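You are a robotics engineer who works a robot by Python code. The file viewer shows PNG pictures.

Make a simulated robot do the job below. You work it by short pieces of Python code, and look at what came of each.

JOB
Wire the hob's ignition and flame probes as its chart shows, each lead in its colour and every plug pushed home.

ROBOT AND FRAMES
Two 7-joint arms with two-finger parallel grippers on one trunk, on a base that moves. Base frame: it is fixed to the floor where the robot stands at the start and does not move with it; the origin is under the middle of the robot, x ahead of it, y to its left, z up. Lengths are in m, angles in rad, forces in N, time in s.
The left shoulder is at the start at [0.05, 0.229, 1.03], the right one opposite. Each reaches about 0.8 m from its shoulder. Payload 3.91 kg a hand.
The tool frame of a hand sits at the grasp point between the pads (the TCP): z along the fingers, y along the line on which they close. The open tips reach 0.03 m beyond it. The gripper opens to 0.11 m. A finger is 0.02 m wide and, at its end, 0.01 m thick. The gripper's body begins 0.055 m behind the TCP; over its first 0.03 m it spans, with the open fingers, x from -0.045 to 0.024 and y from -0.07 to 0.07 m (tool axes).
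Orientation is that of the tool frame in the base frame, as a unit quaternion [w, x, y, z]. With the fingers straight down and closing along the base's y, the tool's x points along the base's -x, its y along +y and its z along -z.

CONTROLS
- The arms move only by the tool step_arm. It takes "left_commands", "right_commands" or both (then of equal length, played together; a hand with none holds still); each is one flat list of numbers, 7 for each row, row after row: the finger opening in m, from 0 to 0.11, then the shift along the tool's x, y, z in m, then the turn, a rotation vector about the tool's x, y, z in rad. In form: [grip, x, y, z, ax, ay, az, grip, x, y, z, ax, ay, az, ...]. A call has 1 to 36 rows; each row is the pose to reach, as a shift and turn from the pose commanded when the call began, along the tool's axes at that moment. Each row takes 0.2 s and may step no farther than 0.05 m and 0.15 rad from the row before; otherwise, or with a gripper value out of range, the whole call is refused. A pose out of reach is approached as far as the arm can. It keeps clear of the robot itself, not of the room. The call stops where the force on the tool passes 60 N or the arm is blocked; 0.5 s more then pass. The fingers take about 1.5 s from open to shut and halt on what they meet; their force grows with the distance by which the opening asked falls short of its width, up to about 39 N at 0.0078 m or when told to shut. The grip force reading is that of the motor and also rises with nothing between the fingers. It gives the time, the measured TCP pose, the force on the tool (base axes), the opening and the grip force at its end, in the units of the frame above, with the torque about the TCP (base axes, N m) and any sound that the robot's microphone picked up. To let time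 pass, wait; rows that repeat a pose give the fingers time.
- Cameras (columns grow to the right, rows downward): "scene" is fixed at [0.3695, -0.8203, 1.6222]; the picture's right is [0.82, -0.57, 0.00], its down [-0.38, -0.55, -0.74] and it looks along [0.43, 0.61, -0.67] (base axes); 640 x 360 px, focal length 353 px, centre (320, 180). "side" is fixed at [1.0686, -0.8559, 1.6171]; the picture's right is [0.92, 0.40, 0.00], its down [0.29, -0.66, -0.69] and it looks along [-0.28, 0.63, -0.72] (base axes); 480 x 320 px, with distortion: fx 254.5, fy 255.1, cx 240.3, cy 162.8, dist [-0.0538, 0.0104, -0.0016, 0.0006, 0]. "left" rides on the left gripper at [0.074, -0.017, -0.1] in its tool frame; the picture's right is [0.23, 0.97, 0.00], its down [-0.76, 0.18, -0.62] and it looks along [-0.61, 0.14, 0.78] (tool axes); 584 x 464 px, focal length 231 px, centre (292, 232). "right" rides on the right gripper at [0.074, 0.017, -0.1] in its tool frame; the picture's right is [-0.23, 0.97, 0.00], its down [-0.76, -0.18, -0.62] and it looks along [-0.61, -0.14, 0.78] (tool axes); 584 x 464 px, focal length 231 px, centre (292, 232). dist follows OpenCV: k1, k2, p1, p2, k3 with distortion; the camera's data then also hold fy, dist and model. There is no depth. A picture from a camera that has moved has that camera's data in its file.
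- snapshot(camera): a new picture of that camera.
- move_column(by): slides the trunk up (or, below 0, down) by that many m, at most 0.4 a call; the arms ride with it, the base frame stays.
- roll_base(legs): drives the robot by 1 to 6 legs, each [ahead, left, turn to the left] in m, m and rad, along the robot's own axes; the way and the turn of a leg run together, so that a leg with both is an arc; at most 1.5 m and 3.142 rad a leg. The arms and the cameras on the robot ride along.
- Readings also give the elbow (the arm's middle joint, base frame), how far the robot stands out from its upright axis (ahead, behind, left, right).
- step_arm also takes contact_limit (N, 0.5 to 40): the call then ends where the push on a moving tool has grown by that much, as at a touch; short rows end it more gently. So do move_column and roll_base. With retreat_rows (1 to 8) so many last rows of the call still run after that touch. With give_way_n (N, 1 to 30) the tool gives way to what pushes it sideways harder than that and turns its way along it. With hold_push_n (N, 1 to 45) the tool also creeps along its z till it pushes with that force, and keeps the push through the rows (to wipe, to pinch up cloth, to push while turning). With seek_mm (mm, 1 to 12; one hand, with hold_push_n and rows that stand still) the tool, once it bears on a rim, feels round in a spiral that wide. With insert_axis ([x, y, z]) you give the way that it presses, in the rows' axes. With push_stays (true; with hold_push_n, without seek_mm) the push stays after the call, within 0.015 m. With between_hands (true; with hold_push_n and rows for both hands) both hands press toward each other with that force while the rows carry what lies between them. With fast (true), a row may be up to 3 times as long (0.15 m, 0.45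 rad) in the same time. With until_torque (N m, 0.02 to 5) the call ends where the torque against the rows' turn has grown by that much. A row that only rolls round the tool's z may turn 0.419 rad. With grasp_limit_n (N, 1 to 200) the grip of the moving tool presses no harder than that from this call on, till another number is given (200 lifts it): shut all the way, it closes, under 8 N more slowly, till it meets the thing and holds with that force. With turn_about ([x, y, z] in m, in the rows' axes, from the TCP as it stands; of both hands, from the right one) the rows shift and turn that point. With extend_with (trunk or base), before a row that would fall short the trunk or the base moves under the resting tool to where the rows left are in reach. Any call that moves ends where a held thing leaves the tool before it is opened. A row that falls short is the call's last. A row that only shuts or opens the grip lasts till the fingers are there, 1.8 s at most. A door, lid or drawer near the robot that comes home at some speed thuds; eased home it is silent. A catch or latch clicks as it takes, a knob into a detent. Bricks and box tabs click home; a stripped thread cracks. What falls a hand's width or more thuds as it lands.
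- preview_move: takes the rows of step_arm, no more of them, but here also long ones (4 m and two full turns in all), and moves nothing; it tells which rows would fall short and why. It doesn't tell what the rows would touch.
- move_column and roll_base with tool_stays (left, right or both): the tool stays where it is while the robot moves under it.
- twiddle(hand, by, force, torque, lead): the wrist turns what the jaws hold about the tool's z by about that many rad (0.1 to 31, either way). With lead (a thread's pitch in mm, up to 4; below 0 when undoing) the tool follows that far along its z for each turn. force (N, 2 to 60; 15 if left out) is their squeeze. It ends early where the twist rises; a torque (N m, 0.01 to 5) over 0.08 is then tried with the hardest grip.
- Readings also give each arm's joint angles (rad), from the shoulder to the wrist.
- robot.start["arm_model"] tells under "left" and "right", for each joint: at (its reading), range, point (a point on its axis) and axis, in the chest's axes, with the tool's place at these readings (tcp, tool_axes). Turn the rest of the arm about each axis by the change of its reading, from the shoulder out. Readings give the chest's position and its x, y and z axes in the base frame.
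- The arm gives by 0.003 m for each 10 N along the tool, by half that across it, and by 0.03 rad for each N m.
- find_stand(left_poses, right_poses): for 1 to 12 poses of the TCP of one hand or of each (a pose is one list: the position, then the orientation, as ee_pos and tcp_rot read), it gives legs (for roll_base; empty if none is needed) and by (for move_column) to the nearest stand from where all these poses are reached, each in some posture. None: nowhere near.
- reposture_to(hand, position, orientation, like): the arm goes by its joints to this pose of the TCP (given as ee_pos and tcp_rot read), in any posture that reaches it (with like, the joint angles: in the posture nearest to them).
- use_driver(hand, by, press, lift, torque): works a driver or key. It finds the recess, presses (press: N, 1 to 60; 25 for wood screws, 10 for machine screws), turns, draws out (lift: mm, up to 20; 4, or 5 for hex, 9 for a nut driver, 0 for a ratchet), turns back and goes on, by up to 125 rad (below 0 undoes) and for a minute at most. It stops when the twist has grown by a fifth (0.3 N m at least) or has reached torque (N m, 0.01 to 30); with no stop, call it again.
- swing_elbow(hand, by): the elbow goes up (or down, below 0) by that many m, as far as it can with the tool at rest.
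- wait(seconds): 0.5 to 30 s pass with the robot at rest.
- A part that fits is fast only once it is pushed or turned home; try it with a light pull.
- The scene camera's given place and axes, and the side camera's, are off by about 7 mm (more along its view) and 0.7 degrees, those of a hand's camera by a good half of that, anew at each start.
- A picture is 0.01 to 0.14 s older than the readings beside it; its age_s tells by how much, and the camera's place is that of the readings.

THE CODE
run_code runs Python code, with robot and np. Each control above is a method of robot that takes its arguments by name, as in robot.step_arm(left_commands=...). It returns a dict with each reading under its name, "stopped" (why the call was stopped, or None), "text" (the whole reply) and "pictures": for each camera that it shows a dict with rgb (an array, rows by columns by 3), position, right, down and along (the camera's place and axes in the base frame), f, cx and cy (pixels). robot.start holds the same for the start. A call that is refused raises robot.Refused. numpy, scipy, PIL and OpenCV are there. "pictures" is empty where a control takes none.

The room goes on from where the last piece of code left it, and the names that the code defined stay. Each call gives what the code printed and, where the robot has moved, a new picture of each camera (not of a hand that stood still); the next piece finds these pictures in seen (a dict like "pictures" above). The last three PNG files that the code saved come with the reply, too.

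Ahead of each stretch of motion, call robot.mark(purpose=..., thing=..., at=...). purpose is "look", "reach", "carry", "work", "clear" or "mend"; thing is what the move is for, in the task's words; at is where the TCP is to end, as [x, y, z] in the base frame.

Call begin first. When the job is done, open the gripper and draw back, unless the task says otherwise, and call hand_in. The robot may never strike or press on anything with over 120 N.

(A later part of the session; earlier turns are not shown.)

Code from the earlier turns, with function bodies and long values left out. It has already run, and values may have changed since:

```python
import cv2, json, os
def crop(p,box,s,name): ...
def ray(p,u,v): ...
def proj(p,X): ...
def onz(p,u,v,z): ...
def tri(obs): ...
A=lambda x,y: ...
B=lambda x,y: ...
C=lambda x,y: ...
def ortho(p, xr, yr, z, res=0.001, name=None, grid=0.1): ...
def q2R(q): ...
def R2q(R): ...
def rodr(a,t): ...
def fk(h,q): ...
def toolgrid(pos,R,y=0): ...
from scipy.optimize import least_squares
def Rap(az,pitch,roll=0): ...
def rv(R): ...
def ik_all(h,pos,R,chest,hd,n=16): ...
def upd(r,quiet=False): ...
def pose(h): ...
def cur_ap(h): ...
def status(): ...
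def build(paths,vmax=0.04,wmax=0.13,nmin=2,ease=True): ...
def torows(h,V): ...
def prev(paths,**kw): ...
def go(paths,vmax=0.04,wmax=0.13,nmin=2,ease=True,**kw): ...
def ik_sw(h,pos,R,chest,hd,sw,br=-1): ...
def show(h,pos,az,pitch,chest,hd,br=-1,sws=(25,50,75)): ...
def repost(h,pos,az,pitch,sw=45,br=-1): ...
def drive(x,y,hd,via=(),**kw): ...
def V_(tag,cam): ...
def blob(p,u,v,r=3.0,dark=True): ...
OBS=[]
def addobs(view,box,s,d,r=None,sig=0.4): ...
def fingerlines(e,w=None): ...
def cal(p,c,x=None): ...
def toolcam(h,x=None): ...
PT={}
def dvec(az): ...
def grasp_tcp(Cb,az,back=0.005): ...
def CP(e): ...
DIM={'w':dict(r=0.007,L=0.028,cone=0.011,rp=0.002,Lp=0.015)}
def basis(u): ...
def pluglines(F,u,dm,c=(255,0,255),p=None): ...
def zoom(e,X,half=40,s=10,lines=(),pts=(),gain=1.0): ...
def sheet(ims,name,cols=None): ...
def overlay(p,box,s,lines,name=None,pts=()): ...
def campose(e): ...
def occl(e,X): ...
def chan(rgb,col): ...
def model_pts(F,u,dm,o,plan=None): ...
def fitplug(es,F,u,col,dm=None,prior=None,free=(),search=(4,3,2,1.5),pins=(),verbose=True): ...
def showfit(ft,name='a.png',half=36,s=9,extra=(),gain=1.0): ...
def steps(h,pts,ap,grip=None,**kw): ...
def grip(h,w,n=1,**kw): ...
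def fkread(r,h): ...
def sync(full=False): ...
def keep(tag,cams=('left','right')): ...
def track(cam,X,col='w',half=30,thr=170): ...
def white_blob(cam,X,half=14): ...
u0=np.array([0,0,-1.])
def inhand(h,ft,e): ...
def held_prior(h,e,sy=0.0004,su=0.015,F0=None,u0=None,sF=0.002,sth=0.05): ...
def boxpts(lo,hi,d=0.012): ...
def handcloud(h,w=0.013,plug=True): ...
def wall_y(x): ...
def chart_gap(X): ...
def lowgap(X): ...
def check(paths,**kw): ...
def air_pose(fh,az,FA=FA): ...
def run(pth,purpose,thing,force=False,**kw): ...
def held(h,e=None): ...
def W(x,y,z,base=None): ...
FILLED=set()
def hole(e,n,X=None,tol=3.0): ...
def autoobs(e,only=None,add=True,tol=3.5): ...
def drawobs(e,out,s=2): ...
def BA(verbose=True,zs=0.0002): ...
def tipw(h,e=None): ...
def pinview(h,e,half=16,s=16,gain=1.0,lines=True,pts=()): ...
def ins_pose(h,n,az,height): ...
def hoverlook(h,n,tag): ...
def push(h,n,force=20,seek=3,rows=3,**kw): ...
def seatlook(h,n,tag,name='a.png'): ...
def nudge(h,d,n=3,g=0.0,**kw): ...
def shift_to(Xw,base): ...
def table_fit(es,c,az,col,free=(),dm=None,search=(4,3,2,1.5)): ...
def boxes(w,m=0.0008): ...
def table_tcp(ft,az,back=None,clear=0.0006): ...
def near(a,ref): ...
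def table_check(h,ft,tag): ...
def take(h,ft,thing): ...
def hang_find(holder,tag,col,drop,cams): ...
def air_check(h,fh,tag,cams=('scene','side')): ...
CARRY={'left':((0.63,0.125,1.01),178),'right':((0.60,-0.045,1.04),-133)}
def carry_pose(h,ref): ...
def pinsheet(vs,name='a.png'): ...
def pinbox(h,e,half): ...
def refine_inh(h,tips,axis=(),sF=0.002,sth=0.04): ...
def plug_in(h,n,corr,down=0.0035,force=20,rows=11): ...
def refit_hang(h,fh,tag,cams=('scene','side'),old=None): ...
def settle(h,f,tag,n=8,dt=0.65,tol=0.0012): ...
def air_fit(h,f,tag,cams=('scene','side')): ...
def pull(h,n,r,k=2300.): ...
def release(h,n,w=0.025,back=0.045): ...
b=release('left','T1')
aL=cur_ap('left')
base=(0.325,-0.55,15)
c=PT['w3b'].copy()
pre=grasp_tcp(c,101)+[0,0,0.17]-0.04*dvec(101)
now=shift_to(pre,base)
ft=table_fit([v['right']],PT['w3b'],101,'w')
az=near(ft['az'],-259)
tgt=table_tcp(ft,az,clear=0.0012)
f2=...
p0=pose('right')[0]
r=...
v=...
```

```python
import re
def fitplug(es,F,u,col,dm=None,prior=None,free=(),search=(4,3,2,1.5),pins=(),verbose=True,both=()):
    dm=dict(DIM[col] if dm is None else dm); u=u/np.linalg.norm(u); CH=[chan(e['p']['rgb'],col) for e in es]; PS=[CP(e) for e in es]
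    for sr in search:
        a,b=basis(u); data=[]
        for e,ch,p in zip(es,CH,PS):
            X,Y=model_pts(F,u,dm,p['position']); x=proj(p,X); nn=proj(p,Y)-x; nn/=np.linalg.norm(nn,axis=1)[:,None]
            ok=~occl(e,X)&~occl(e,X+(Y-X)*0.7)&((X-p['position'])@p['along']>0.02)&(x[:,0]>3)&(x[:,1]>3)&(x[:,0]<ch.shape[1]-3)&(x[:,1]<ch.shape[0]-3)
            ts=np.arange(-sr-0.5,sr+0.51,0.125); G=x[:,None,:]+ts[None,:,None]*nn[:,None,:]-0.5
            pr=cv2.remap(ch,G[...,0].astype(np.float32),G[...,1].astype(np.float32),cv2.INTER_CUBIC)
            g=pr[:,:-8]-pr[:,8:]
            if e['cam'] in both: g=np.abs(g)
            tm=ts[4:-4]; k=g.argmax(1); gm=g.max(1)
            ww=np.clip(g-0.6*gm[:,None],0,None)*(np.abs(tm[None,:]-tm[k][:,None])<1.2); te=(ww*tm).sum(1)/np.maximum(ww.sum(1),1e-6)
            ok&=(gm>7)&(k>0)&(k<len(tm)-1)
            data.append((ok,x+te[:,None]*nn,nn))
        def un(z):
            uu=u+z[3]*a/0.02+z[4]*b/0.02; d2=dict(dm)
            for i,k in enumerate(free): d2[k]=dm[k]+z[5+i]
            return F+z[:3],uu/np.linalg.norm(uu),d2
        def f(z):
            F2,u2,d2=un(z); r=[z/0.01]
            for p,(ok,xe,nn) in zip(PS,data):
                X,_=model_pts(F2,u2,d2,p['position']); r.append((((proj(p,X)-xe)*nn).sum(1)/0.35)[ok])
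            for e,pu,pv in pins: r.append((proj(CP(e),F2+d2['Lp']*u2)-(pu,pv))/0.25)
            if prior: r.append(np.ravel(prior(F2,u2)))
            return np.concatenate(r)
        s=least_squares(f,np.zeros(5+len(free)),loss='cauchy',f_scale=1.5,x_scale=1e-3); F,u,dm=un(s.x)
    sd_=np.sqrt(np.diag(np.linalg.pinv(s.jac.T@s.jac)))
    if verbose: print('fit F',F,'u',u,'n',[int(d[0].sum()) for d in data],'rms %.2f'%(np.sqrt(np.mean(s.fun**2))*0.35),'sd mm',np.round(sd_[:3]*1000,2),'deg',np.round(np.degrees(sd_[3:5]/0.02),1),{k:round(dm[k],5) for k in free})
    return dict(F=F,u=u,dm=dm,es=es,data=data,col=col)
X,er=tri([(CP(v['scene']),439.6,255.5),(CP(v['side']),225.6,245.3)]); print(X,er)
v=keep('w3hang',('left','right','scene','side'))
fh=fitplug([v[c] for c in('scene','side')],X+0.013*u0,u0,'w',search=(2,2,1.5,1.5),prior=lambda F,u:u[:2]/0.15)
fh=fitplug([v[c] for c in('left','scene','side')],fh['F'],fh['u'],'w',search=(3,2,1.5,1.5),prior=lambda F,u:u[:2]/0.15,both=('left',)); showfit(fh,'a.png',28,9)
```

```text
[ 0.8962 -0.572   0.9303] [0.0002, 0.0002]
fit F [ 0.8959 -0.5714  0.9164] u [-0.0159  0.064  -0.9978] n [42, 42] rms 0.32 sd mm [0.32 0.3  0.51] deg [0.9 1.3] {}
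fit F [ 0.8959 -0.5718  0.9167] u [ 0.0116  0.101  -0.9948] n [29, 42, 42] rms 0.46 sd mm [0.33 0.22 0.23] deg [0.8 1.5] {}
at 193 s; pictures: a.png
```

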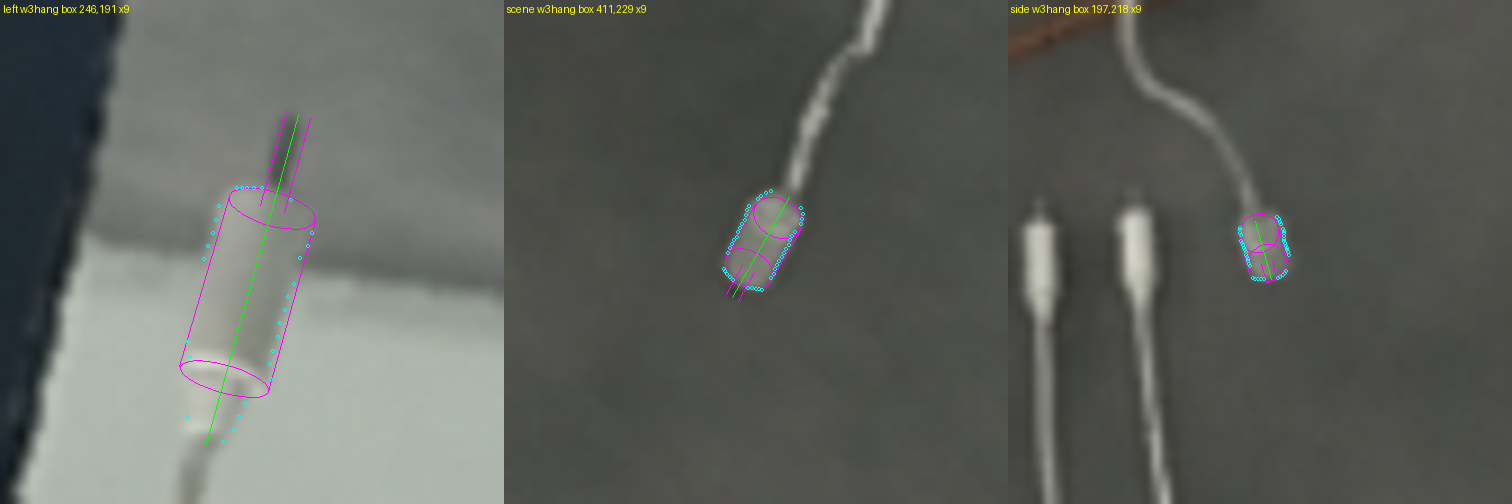

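```python
FAW=np.array([0.0081,0,0.0368])
azL=168; tg,pt=air_pose(fh,azL,FAW); print(tg,pt)
r=run({'left':[(tg+0.06*dvec(azL)+[0,0,0.005],(azL,pt),0.034),(tg+0.025*dvec(azL),(azL,pt),0.033),(tg,(azL,pt),0.032)]},'reach',"the third white lead's other plug",vmax=0.025)
if r: v=air_check('left',fh,'w3air')
```

```text
[ 0.8821 -0.5688  0.9516] 124.44265870593438
min hand-hand 0.033 (row 7) wall 1.153 chart 9.000 low 0.140 | plug span max 0.211 end 0.211
8 rows: every row is in reach
left [ 0.8823 -0.5698  0.9524] ap [168.1 123.9   0.1] w 0.0321 gf 0.1 F [0.1, 0.0, -0.3] q [ 1.49 -0.12 -1.54  1.21  1.01 -1.21  0.95] elb [ 0.614 -0.294  1.109]
right [ 0.8757 -0.5352  1.1796] ap [-258.    44.9    0.2] w 0.0105 gf 39.1 F [-0.3, -0.7, -0.2] q [ 1.9   0.67 -1.53  1.23  2.36 -1.39  2.26] elb [ 0.702 -0.865  1.216]
t 194.9 base [0.3188, -0.5472, 0.255] chest [0.3173, -0.5489, 1.1304] out [0.599, 0.295, 0.295, 0.467]
left in hand F [ 7.877   0.7706 36.6586] u [0.5629 0.1017 0.8202] theta 34.5 tip [16.3209  2.2963 48.962 ]
at 195 s; pictures: scene, left, side, a.png
```

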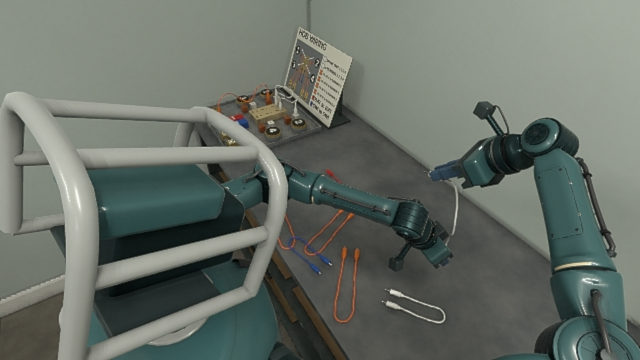

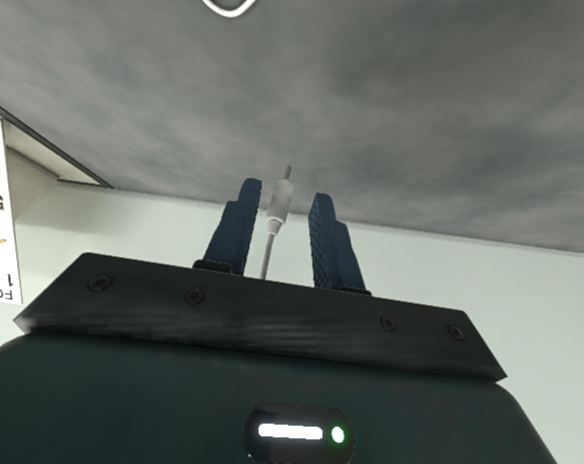

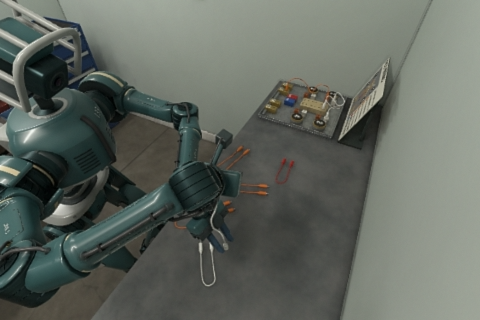

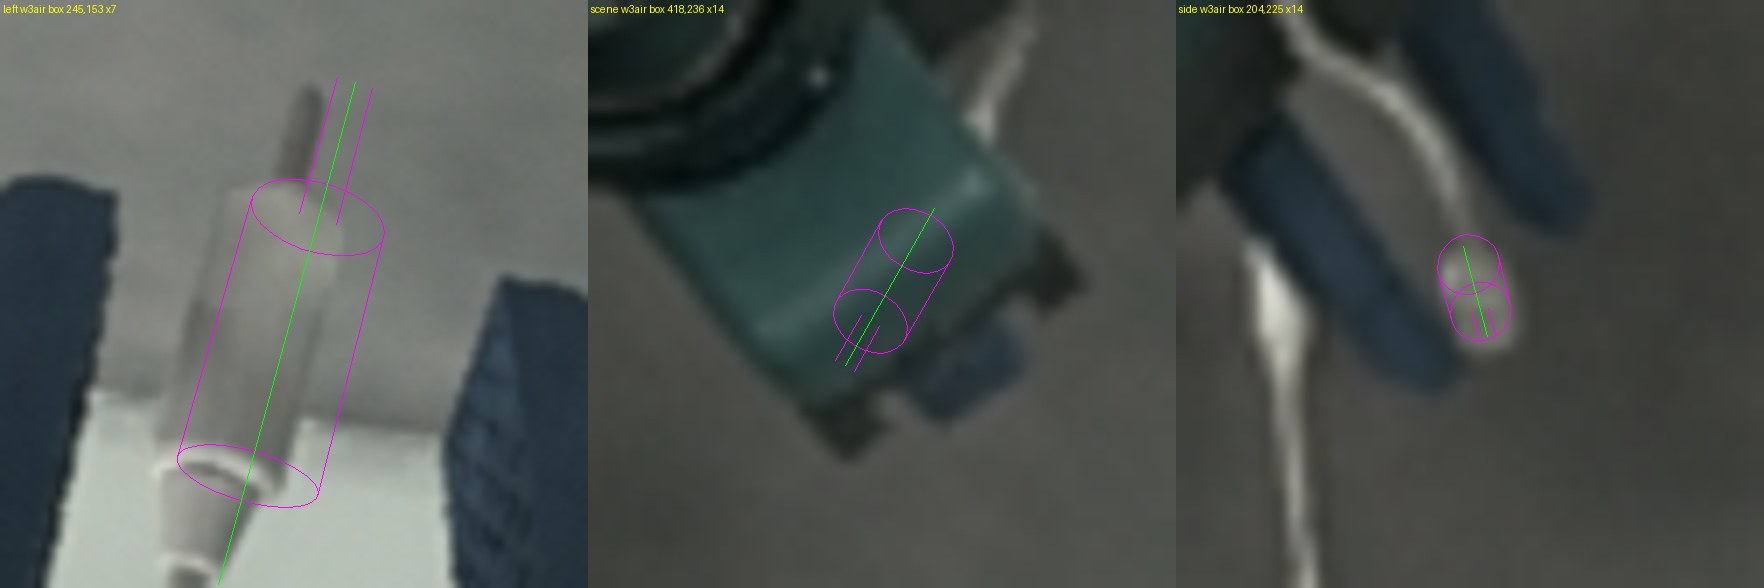

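```python
take('left',fh,"the third white lead's other plug")
VA=keep('w3air2',('left','right','scene','side'))
def to_carry(holder,thing):
    """from the hanging grasp to both hands pin-down side by side"""
    pl,pr=pose('left')[0],pose('right')[0]; al,ar=cur_ap('left'),cur_ap('right')
    cl=carry_pose('left',al[0]); cr=carry_pose('right',-130)
    if holder=='right':
        pth={'left':[(pl+0.22*(cl[0]-pl)+[0,0,0.002],(al[0]+0.3*(cl[1][0]-al[0]),126),0),(pl+0.58*(cl[0]-pl),(al[0]+0.7*(cl[1][0]-al[0]),125),0),(*cl,0)],
             'right':[(pr+[0.012,-0.035,-0.03],(ar[0]+0.31*(cr[1][0]-ar[0]),68),0),(pr+[0.037,-0.005,-0.09],(ar[0]+0.7*(cr[1][0]-ar[0]),105),0),(*cr,0)]}
    return pth
pth=to_carry('right','')
r=run(pth,'carry','the third white lead')
if r:
    VC=keep('w3carry',('left','right','scene','side')); HOB=(0.36,0.14,22)
    robot.mark(purpose='carry',thing='the third white lead',at=list(map(float,W(*CARRY['left'][0],HOB))))
    r=drive(*HOB); status()
    v=keep('w3board',('left','right','scene','side'))
    for c in('left','right'): autoobs(v[c])
    pinsheet([VC,v])
```

```text
grip 0.0109 38.5 [-0.2, 0.4, -0.6] INH (array([0.0079, 0.    , 0.0367]), array([0.5659, 0.    , 0.8245]))
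min hand-hand 0.028 (row 3) wall 0.891 chart 9.000 low 0.123 | plug span max 0.209 end 0.162
24 rows: every row is in reach
left [ 0.8989 -0.2664  1.0096] ap [192.4 124.9   0. ] w 0.0109 gf 38.7 F [1.2, 0.5, 0.6] q [ 1.57  0.49 -1.46  1.44  1.07 -1.3   0.94] elb [ 0.547 -0.118  1.131]
right [ 0.9123 -0.4403  1.0402] ap [-118.4  125.2   -0. ] w 0.0105 gf 39.1 F [0.8, -0.8, 0.3] q [ 1.7   0.47 -1.57  1.4   1.6  -1.04  0.13] elb [ 0.727 -0.805  1.172]
t 201.0 base [0.3188, -0.5472, 0.255] chest [0.3171, -0.5509, 1.133] out [0.659, 0.295, 0.424, 0.415]
drove [[0.255, 0.64, 0.129]] -> [0.3504, 0.1444, 0.389] in 6.1 s
left [0.8915 0.4979 1.0099] ap [200.1 124.8  -0.1] w 0.0109 gf 39.3 F [0.1, -0.1, -0.9] q [ 1.57  0.49 -1.46  1.44  1.07 -1.3   0.94] elb [0.526 0.603 1.135]
right [0.9296 0.3298 1.0411] ap [-110.9  125.    -0.1] w 0.0105 gf 38.5 F [0.2, 0.7, -0.5] q [ 1.7   0.47 -1.57  1.4   1.6  -1.04  0.13] elb [ 0.797 -0.054  1.169]
t 207.1 base [0.3504, 0.1444, 0.389] chest [0.3532, 0.1424, 1.1325] out [0.658, 0.295, 0.424, 0.415]
left w3board {'E3': ([0.4, 0.8], 68), 'T3': ([-0.4, -0.4], 87), 'S3': ([-0.3, -0.2], 79)}
right w3board {'E3': ([-0.1, 0.8], 118), 'T2': ([0.1, 0.2], 91), 'T3': ([-0.5, 0.7], 72), 'S3': ([0.0, 0.6], 85), 'S4': ([0.0, 0.4], 84), 'SB': ([-0.1, 0.5], 110), 'SS': ([-0.1, 0.4], 94), 'BAT': ([-0.4, 0.6], 102), 'A': ([-0.6, 0.8], 76)}
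at 207 s; pictures: scene, right, left, side, a.png
```

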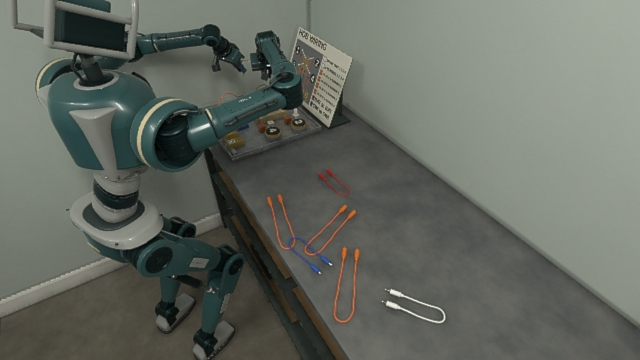

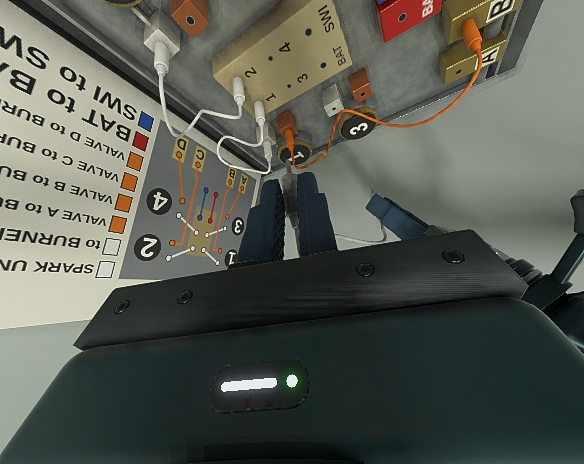

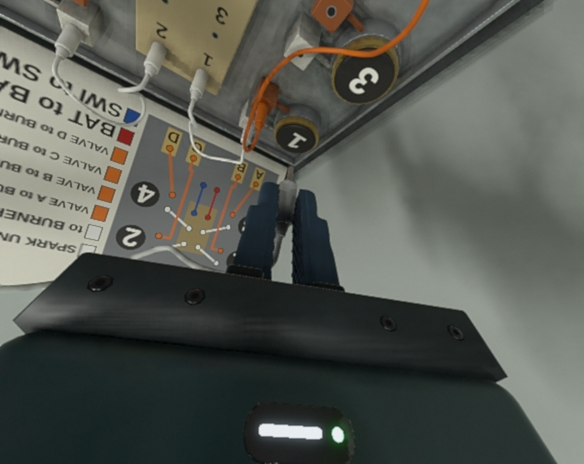

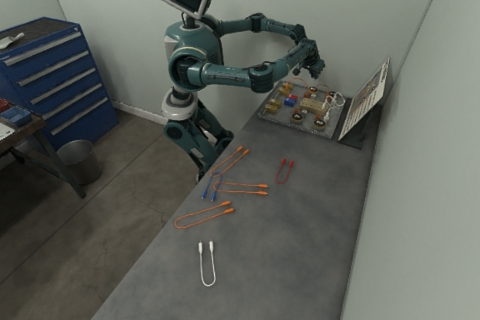

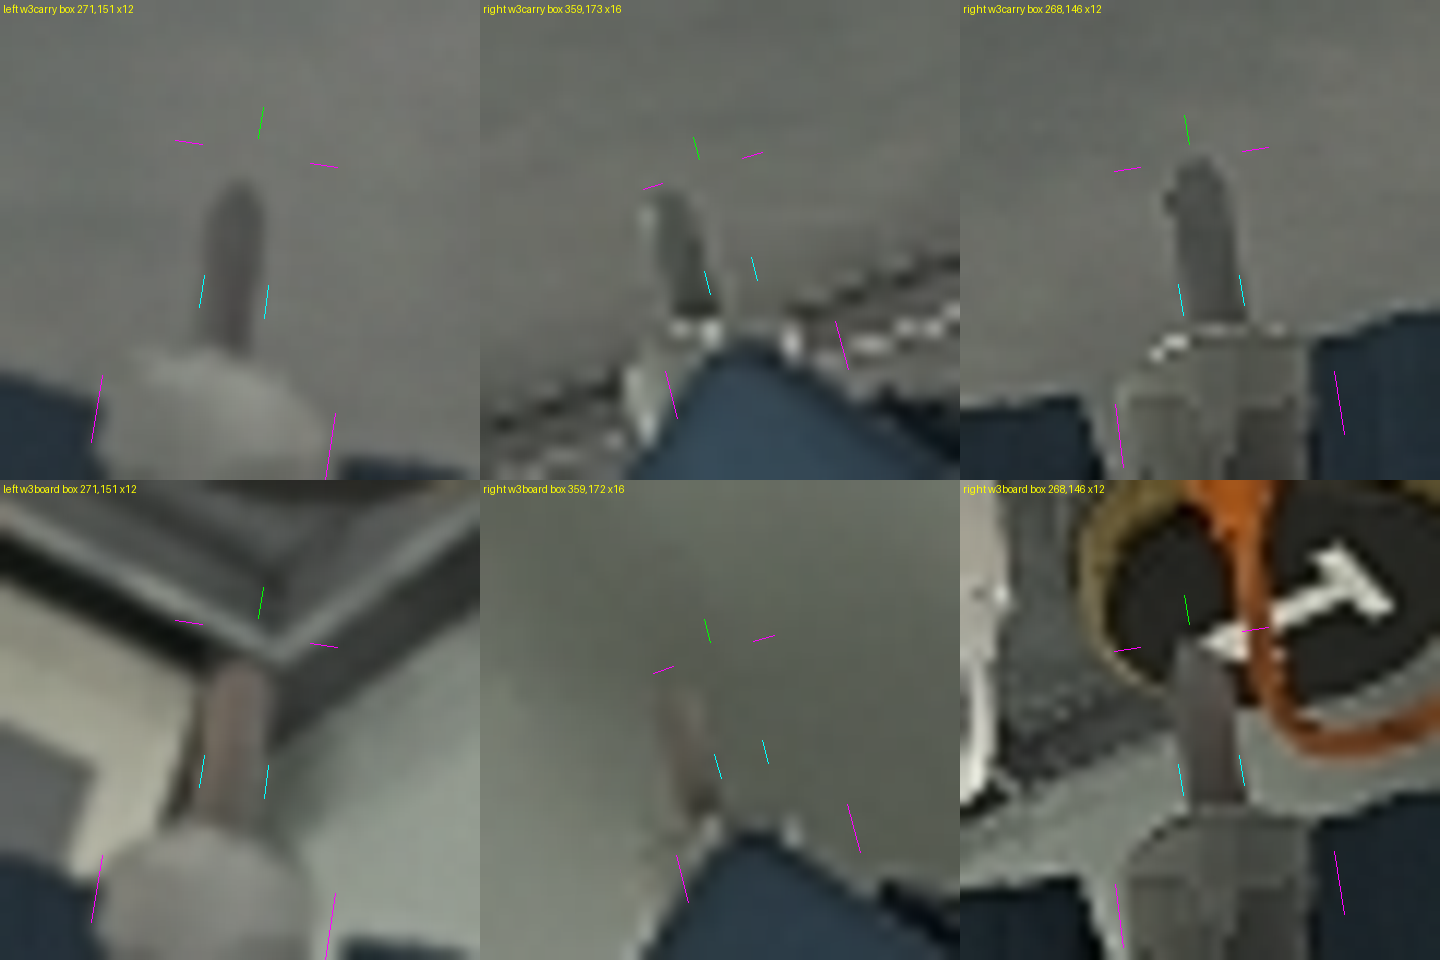

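```python
refine_inh('left',[(VC['left'],(271+243/12,151+178/12)),(VC['right'],(359+180/16,173+187/16))],[(VC['right'],(359+217/16,173+315/16)),(v['right'],(359+227/16,172+328/16))],sF=0.004)
refine_inh('right',[(VC['right'],(268+238/12,146+157/12))],sF=0.0005,sth=0.015)
def leadmask(e,col):
    I=e['p']['rgb'].astype(float); R_,G_,B_=I[...,0],I[...,1],I[...,2]
    if col=='o': m=(R_-B_>70)&(G_>0.36*R_)&(G_<0.62*R_)
    elif col=='r': m=(R_-G_>55)&(G_<0.4*R_)&(B_>0.12*R_)
    elif col=='b': m=(B_-R_>55)
    else: m=I.min(2)>165
    return m
def carve(es,col,lo,hi,res=0.002,tol=0.8):
    g=np.stack(np.meshgrid(*[np.arange(a,b,res) for a,b in zip(lo,hi)]),-1).reshape(-1,3); ok=np.ones(len(g),bool); seen_=np.zeros(len(g),int)
    for e in es:
        dt=cv2.distanceTransform((~leadmask(e,col)).astype(np.uint8),cv2.DIST_L2,3); uv=proj(CP(e),g); u=np.floor(uv[:,0]).astype(int); w=np.floor(uv[:,1]).astype(int)
        ins=(u>=0)&(w>=0)&(u<dt.shape[1])&(w<dt.shape[0])&~occl(e,g); d=dt[np.clip(w,0,dt.shape[0]-1),np.clip(u,0,dt.shape[1]-1)]
        ok&=~ins|(d<=tol); seen_+=ins
    return g[ok&(seen_>=min(3,len(es)))]
G=carve([v['left'],v['right'],V_('O1done','left'),V_('O1done','right')],'o',(0.78,0.46,0.827),(1.03,0.62,0.93))
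for x in np.arange(0.79,1.02,0.015):
    m=np.abs(G[:,0]-x)<0.004
    if m.any(): print('%.3f'%x,m.sum(),np.median(G[m],0),G[m].std(0)[1:])
sheet([zoom(v[c],PT['E3'],45,7) for c in('left','right')],'a.png')
```

```text
left shift mm [-2.48 -0.13  2.51] deg -0.2 tip [13.9 -0.1 51.6] res [ 0.3  0.1  0.1 -0.3 -0.2  0.2]
right shift mm [0.03 0.27 0.09] deg -0.0 tip [11.8  0.3 52.8] res [-0.6  0.2]
0.895 51 [0.896 0.532 0.841] [0.0139 0.0076]
0.910 27 [0.91  0.518 0.837] [0.0048 0.0041]
0.925 13 [0.926 0.49  0.859] [0.0046 0.0087]
0.940 9 [0.938 0.48  0.891] [0.001  0.0036]
0.955 8 [0.955 0.48  0.91 ] [0.001 0.001]
0.970 2 [0.97  0.484 0.911] [0. 0.]
1.000 117 [1.002 0.494 0.849] [0.0037 0.0113]
1.015 205 [1.014 0.506 0.837] [0.0045 0.0085]
at 207 s; pictures: a.png
```

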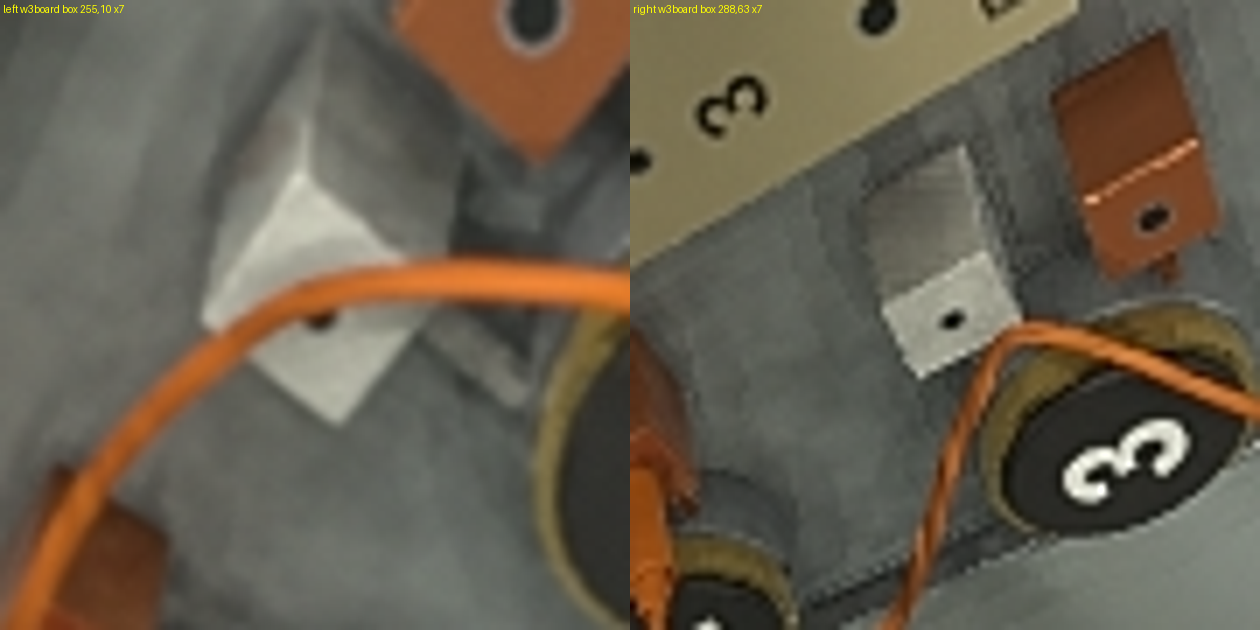

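```python
OBS[:]=[o for o in OBS if not(o[0] is v['left'] and o[1]=='E3')]
pL,aL=ins_pose('left','E3',208,0.006); print(pL,aL)
pth={'left':[(pL+[0.002,0.003,0.06],aL,0),(pL,aL,0)],'right':[([0.945,0.335,0.985],(-113,125),0),([0.955,0.335,0.935],(-115,125),0)]}
r=run(pth,'carry',"the third white lead to burner 3's electrode",vmax=0.022)
if r: v=hoverlook('left','E3','E3hover')
```

```text
[0.9164 0.4998 0.8809] (208, np.float64(124.25973304134007))
min hand-hand 0.073 (row 8) wall 0.128 chart 0.210 low 0.006 | plug span max 0.168 end 0.168
9 rows: every row is in reach
left [0.9172 0.5004 0.8813] ap [208.1 124.3  -0.2] w 0.0109 gf 39.6 F [0.5, -0.2, -0.2] q [ 1.36  0.36 -1.54  1.21  0.87 -1.14  1.11] elb [0.547 0.567 1.071]
right [0.9551 0.3354 0.9322] ap [-115.   125.3   -0.1] w 0.0105 gf 38.5 F [-0.1, -0.4, -0.3] q [ 1.51  0.43 -1.62  1.3   1.44 -0.87  0.16] elb [ 0.795 -0.04   1.113]
t 209.3 base [0.3504, 0.1446, 0.389] chest [0.3547, 0.1428, 1.1356] out [0.683, 0.295, 0.382, 0.404]
left E3hover {'E3': ([0.9, 2.3], 30), 'T3': ([0.3, 0.1], 82), 'S3': ([0.4, 0.1], 67), 'S4': ([0.4, -0.1], 62), 'SB': ([0.4, 0.0], 100)}
   left tip minus hole (mm) [ 0.08 -1.35  6.03]
right E3hover {'E3': ([-0.4, -1.7], 93), 'E4': ([-0.1, -0.7], 95), 'T2': ([-0.4, -0.7], 93), 'T3': ([-0.2, -1.6], 67), 'S3': ([-0.3, -1.2], 82), 'S4': ([-0.2, -1.1], 82), 'SB': ([-0.1, -1.3], 129), 'SS': ([-0.1, -1.0], 109), 'BAT': ([0.2, -1.3], 100), 'SWI': ([0.4, -0.8], 81), 'A': ([0.2, -1.7], 59)}
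   right tip minus hole (mm) [1.38 2.65 6.03]
  model: tip minus hole [0.98 0.95 6.03] axis [ 0.0019  0.0016 -1.    ]
at 209 s; pictures: scene, right, left, side, a.png
```

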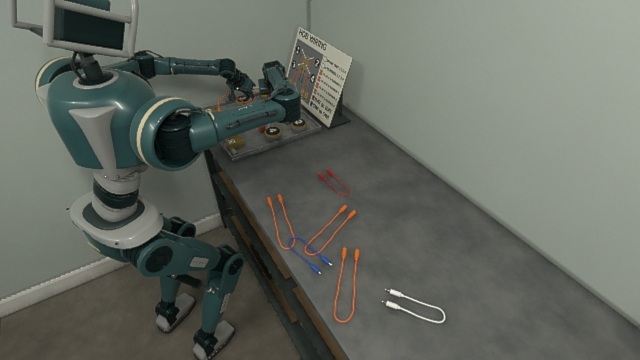

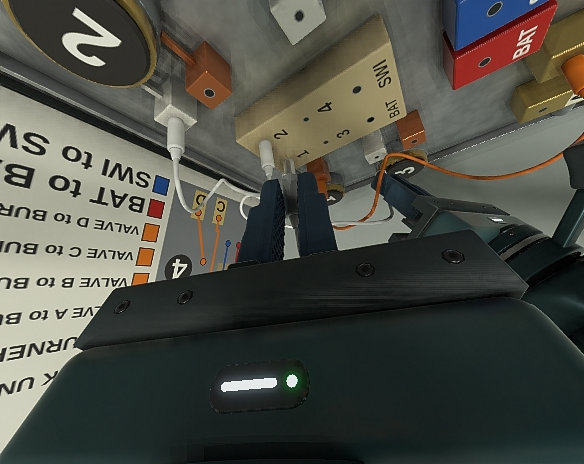

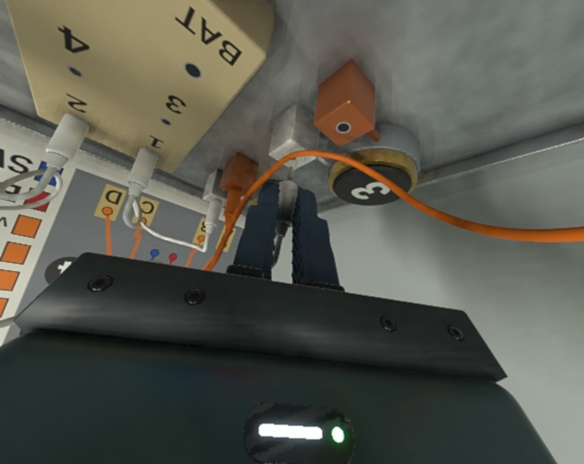

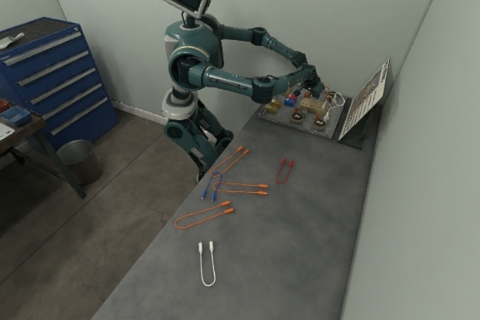

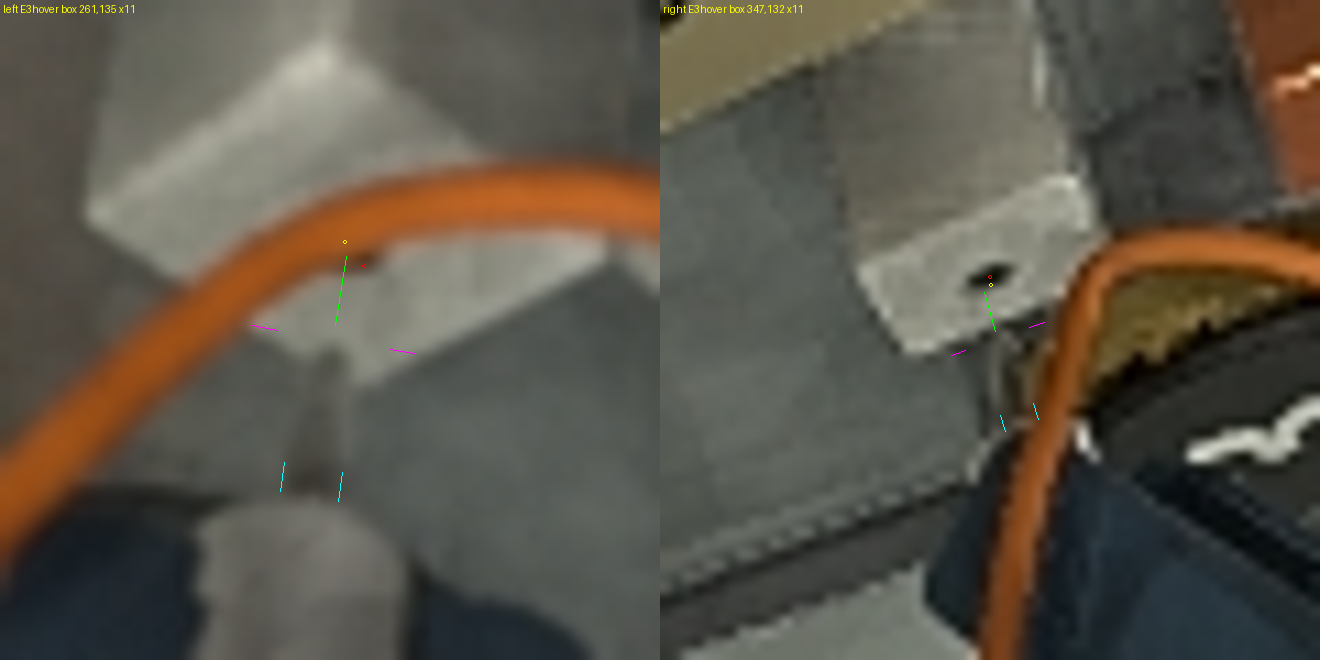

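```python
OBS[:]=[o for o in OBS if not(o[0] is v['left'] and o[1]=='E3')]
ok=plug_in('left','E3',[-0.6,-0.8]); v=seatlook('left','E3','E3in','b.png')
```

```text
time: 212.3
left_ee_pos: [0.9152, 0.4987, 0.8588]
left_contact_force: [-6.5, -1.0, 20.1]
left_mean force: [-4.21, -0.8, 11.46]
left_ft_torque: [0.11, 0.03, 0.05]
left_gripper_width: 0.0109
left_grip_force: 38.8
left joints allow a turn about the tool's z of: [4.363, -2.793]
heard: snap
stops so far: 1
face minus socket (mm) [-0.26 -0.24  0.53]
nudge [0, 0, 0.010043478260869565] F [-2.5, -1.8, 4.2] mean None pos [0.9157, 0.499, 0.859] []
nudge [0, 0, 0.003130434782608696] F [0.8, -0.2, -0.1] mean [-0.02, 0.12, -0.16] pos [0.9165, 0.4986, 0.8597] []
nudge [0, 0, 0.0012608695652173913] F [-2.0, -0.8, -2.2] mean [-1.21, -1.84, -2.09] pos [0.9166, 0.4987, 0.8598] []
pull -2.2 rise 0.001 HOLDS
at 214 s; pictures: scene, left, side, b.png
```

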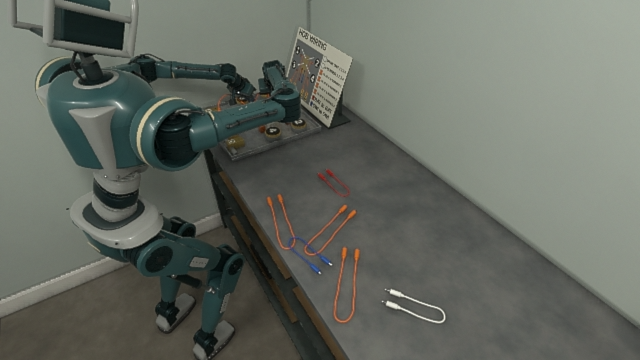

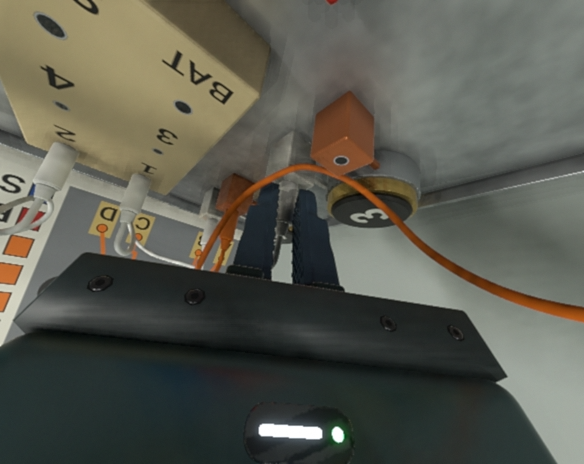

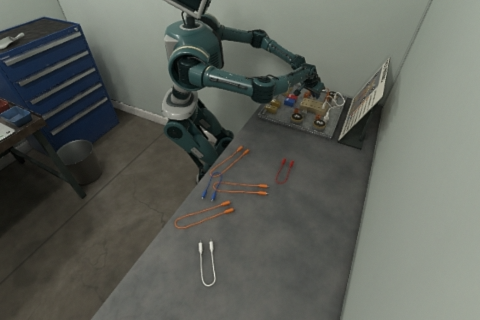

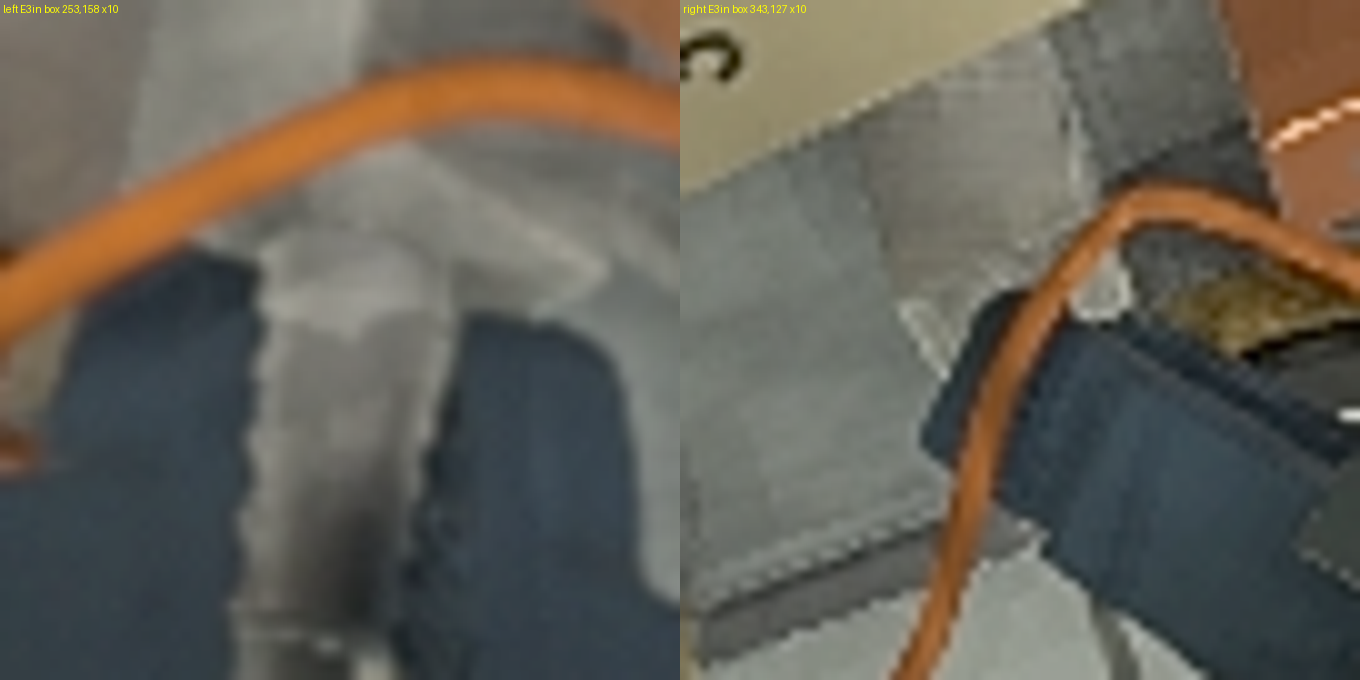

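```python
FILLED.add('E3')
b=release('left','E3'); aL=cur_ap('left'); pR,aR=ins_pose('right','S3',-132,0.006)
r=run({'right':[(None,None,0),([0.945,0.365,0.935],(-122,125),0),(pR+[-0.004,-0.008,0.035],aR,0),(pR,aR,0)],
       'left':[(b,(aL[0],122),0.025),([0.885,0.50,0.97],(203,110),0.027),([0.90,0.515,1.04],(198,108),0.03),([0.905,0.52,1.06],(197,108),0.03)]},'carry',"the third white lead to socket 3 of the spark unit",vmax=0.028)
if r: v=hoverlook('right','S3','S3hover')
```

```text
opened 0.025 [0.9, 0.2, 0.5]
min hand-hand 0.050 (row 6) wall 0.099 chart 0.195 low 0.006 | plug span max 0.200 end 0.200
11 rows: every row is in reach
left [0.9038 0.5184 1.0585] ap [196.9 108.4   0.1] w 0.0301 gf 0.2 F [-0.9, -0.4, -0.5] q [ 1.67  0.31 -1.36  0.96  1.34 -1.55  0.54] elb [0.56  0.558 1.167]
right [0.9517 0.4177 0.88  ] ap [-132.1  125.1    0.1] w 0.0105 gf 38.2 F [-0.4, -0.1, 0.1] q [ 1.46  0.08 -1.73  0.96  1.24 -0.84  0.6 ] elb [0.776 0.062 1.094]
t 217.9 base [0.3504, 0.1446, 0.389] chest [0.3554, 0.1429, 1.1324] out [0.687, 0.295, 0.373, 0.303]
right S3hover {'T2': ([-0.2, -1.3], 90), 'T3': ([-0.1, -1.7], 76), 'S3': ([-0.2, -1.4], 112), 'S4': ([-0.1, -1.3], 121), 'SB': ([-0.1, -1.5], 93), 'SS': ([-0.1, -1.2], 109)}
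   right tip minus hole (mm) [1.15 0.02 5.87]
left S3hover {'T3': ([0.1, -0.2], 62), 'SB': ([0.2, -0.1], 81)}
  model: tip minus hole [ 0.95 -1.38  5.87] axis [ 0.0033  0.0015 -1.    ]
at 218 s; pictures: scene, right, left, side, a.png
```

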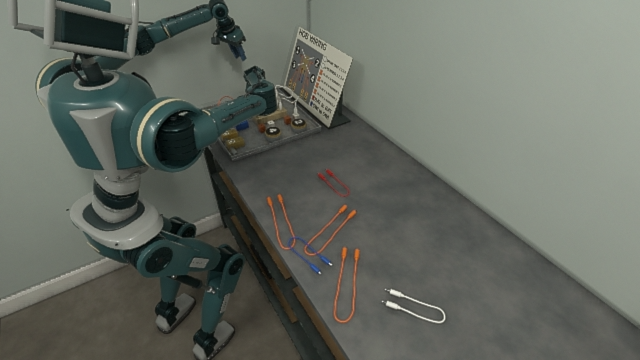

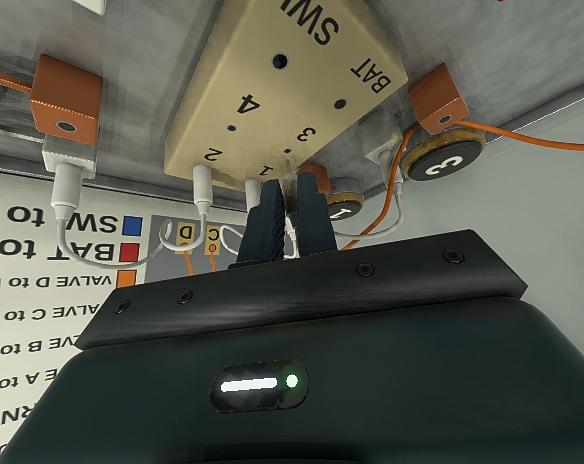

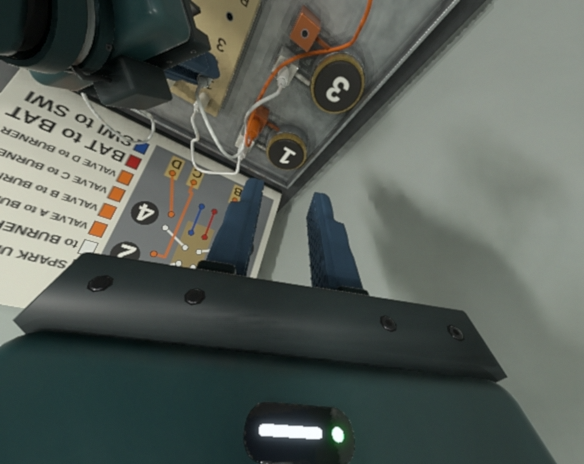

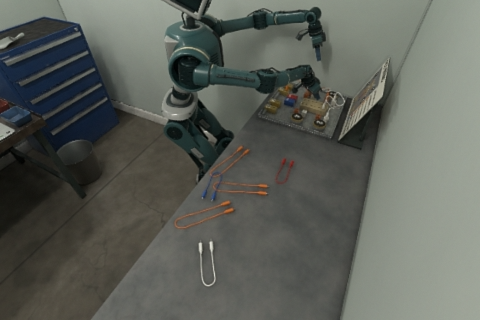

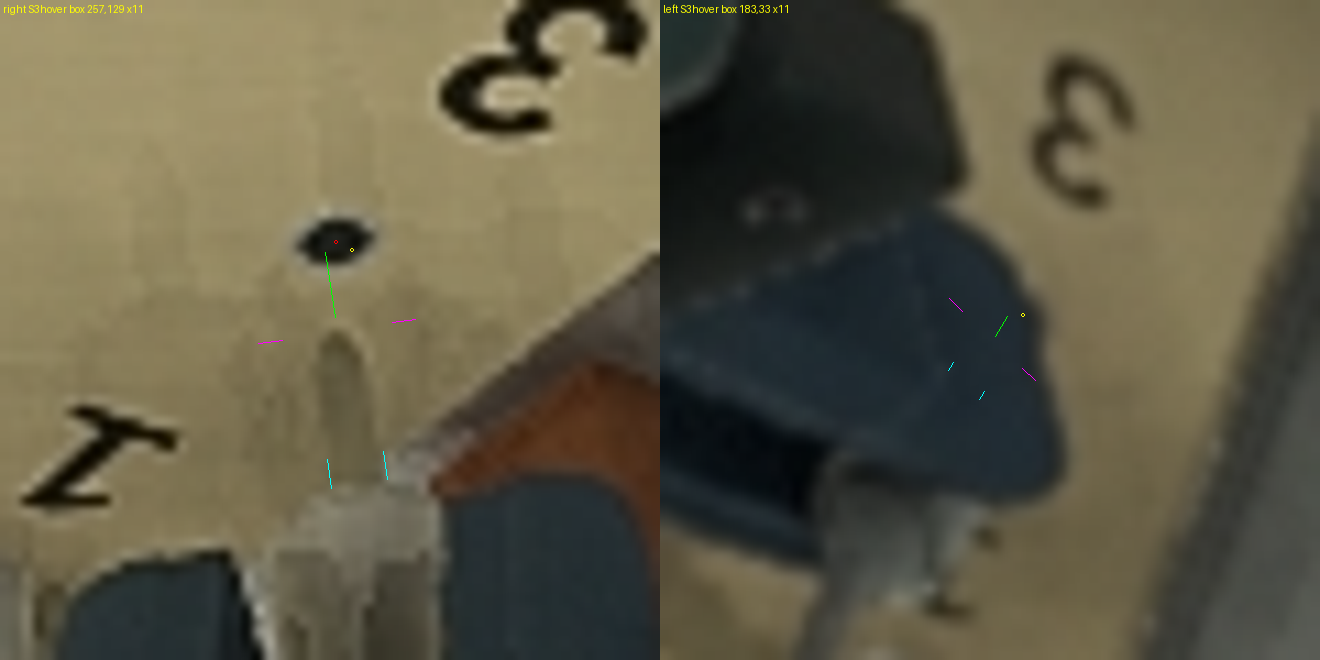

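```python
ok=plug_in('right','S3',[-1.0,0.15]); v=seatlook('right','S3','S3in','b.png')
es=[V_('w2down','right'),V_('w3down','right'),V_('w3down','left')]
fo=table_fit(es,PT['o4b'],47,'o'); showfit(fo,'a.png',30,7)
```

```text
time: 220.7
right_ee_pos: [0.9503, 0.419, 0.8579]
right_contact_force: [-1.7, -2.7, 20.4]
right_mean force: [-1.01, -1.78, 10.76]
right_ft_torque: [0.15, -0.16, -0.03]
right_gripper_width: 0.0105
right_grip_force: 38.6
right joints allow a turn about the tool's z of: [2.967, -3.665]
heard: snap
stops so far: 1
face minus socket (mm) [ 0.42  0.32 -0.69]
nudge [0, 0, 0.01017391304347826] F [-0.1, -0.3, 3.7] mean None pos [0.9507, 0.4194, 0.8582] []
nudge [0, 0, 0.00291304347826087] F [0.7, 2.2, -0.7] mean [1.41, 1.86, -0.29] pos [0.9508, 0.4195, 0.8583] []
nudge [0, 0, 0.001] F [2.0, 2.1, -2.2] mean [1.62, 2.34, -1.39] pos [0.9508, 0.4195, 0.8583] []
pull -2.2 rise 0.0004 HOLDS
fit F [ 0.8214 -0.3711  0.7863] u [ 0.698   0.7158 -0.0207] n [40, 42, 42] rms 0.48 sd mm [0.09 0.1  0.13] deg [0.3 0.4] {}
az 45.720319741529984
at 223 s; pictures: scene, right, side, b.png, a.png
```

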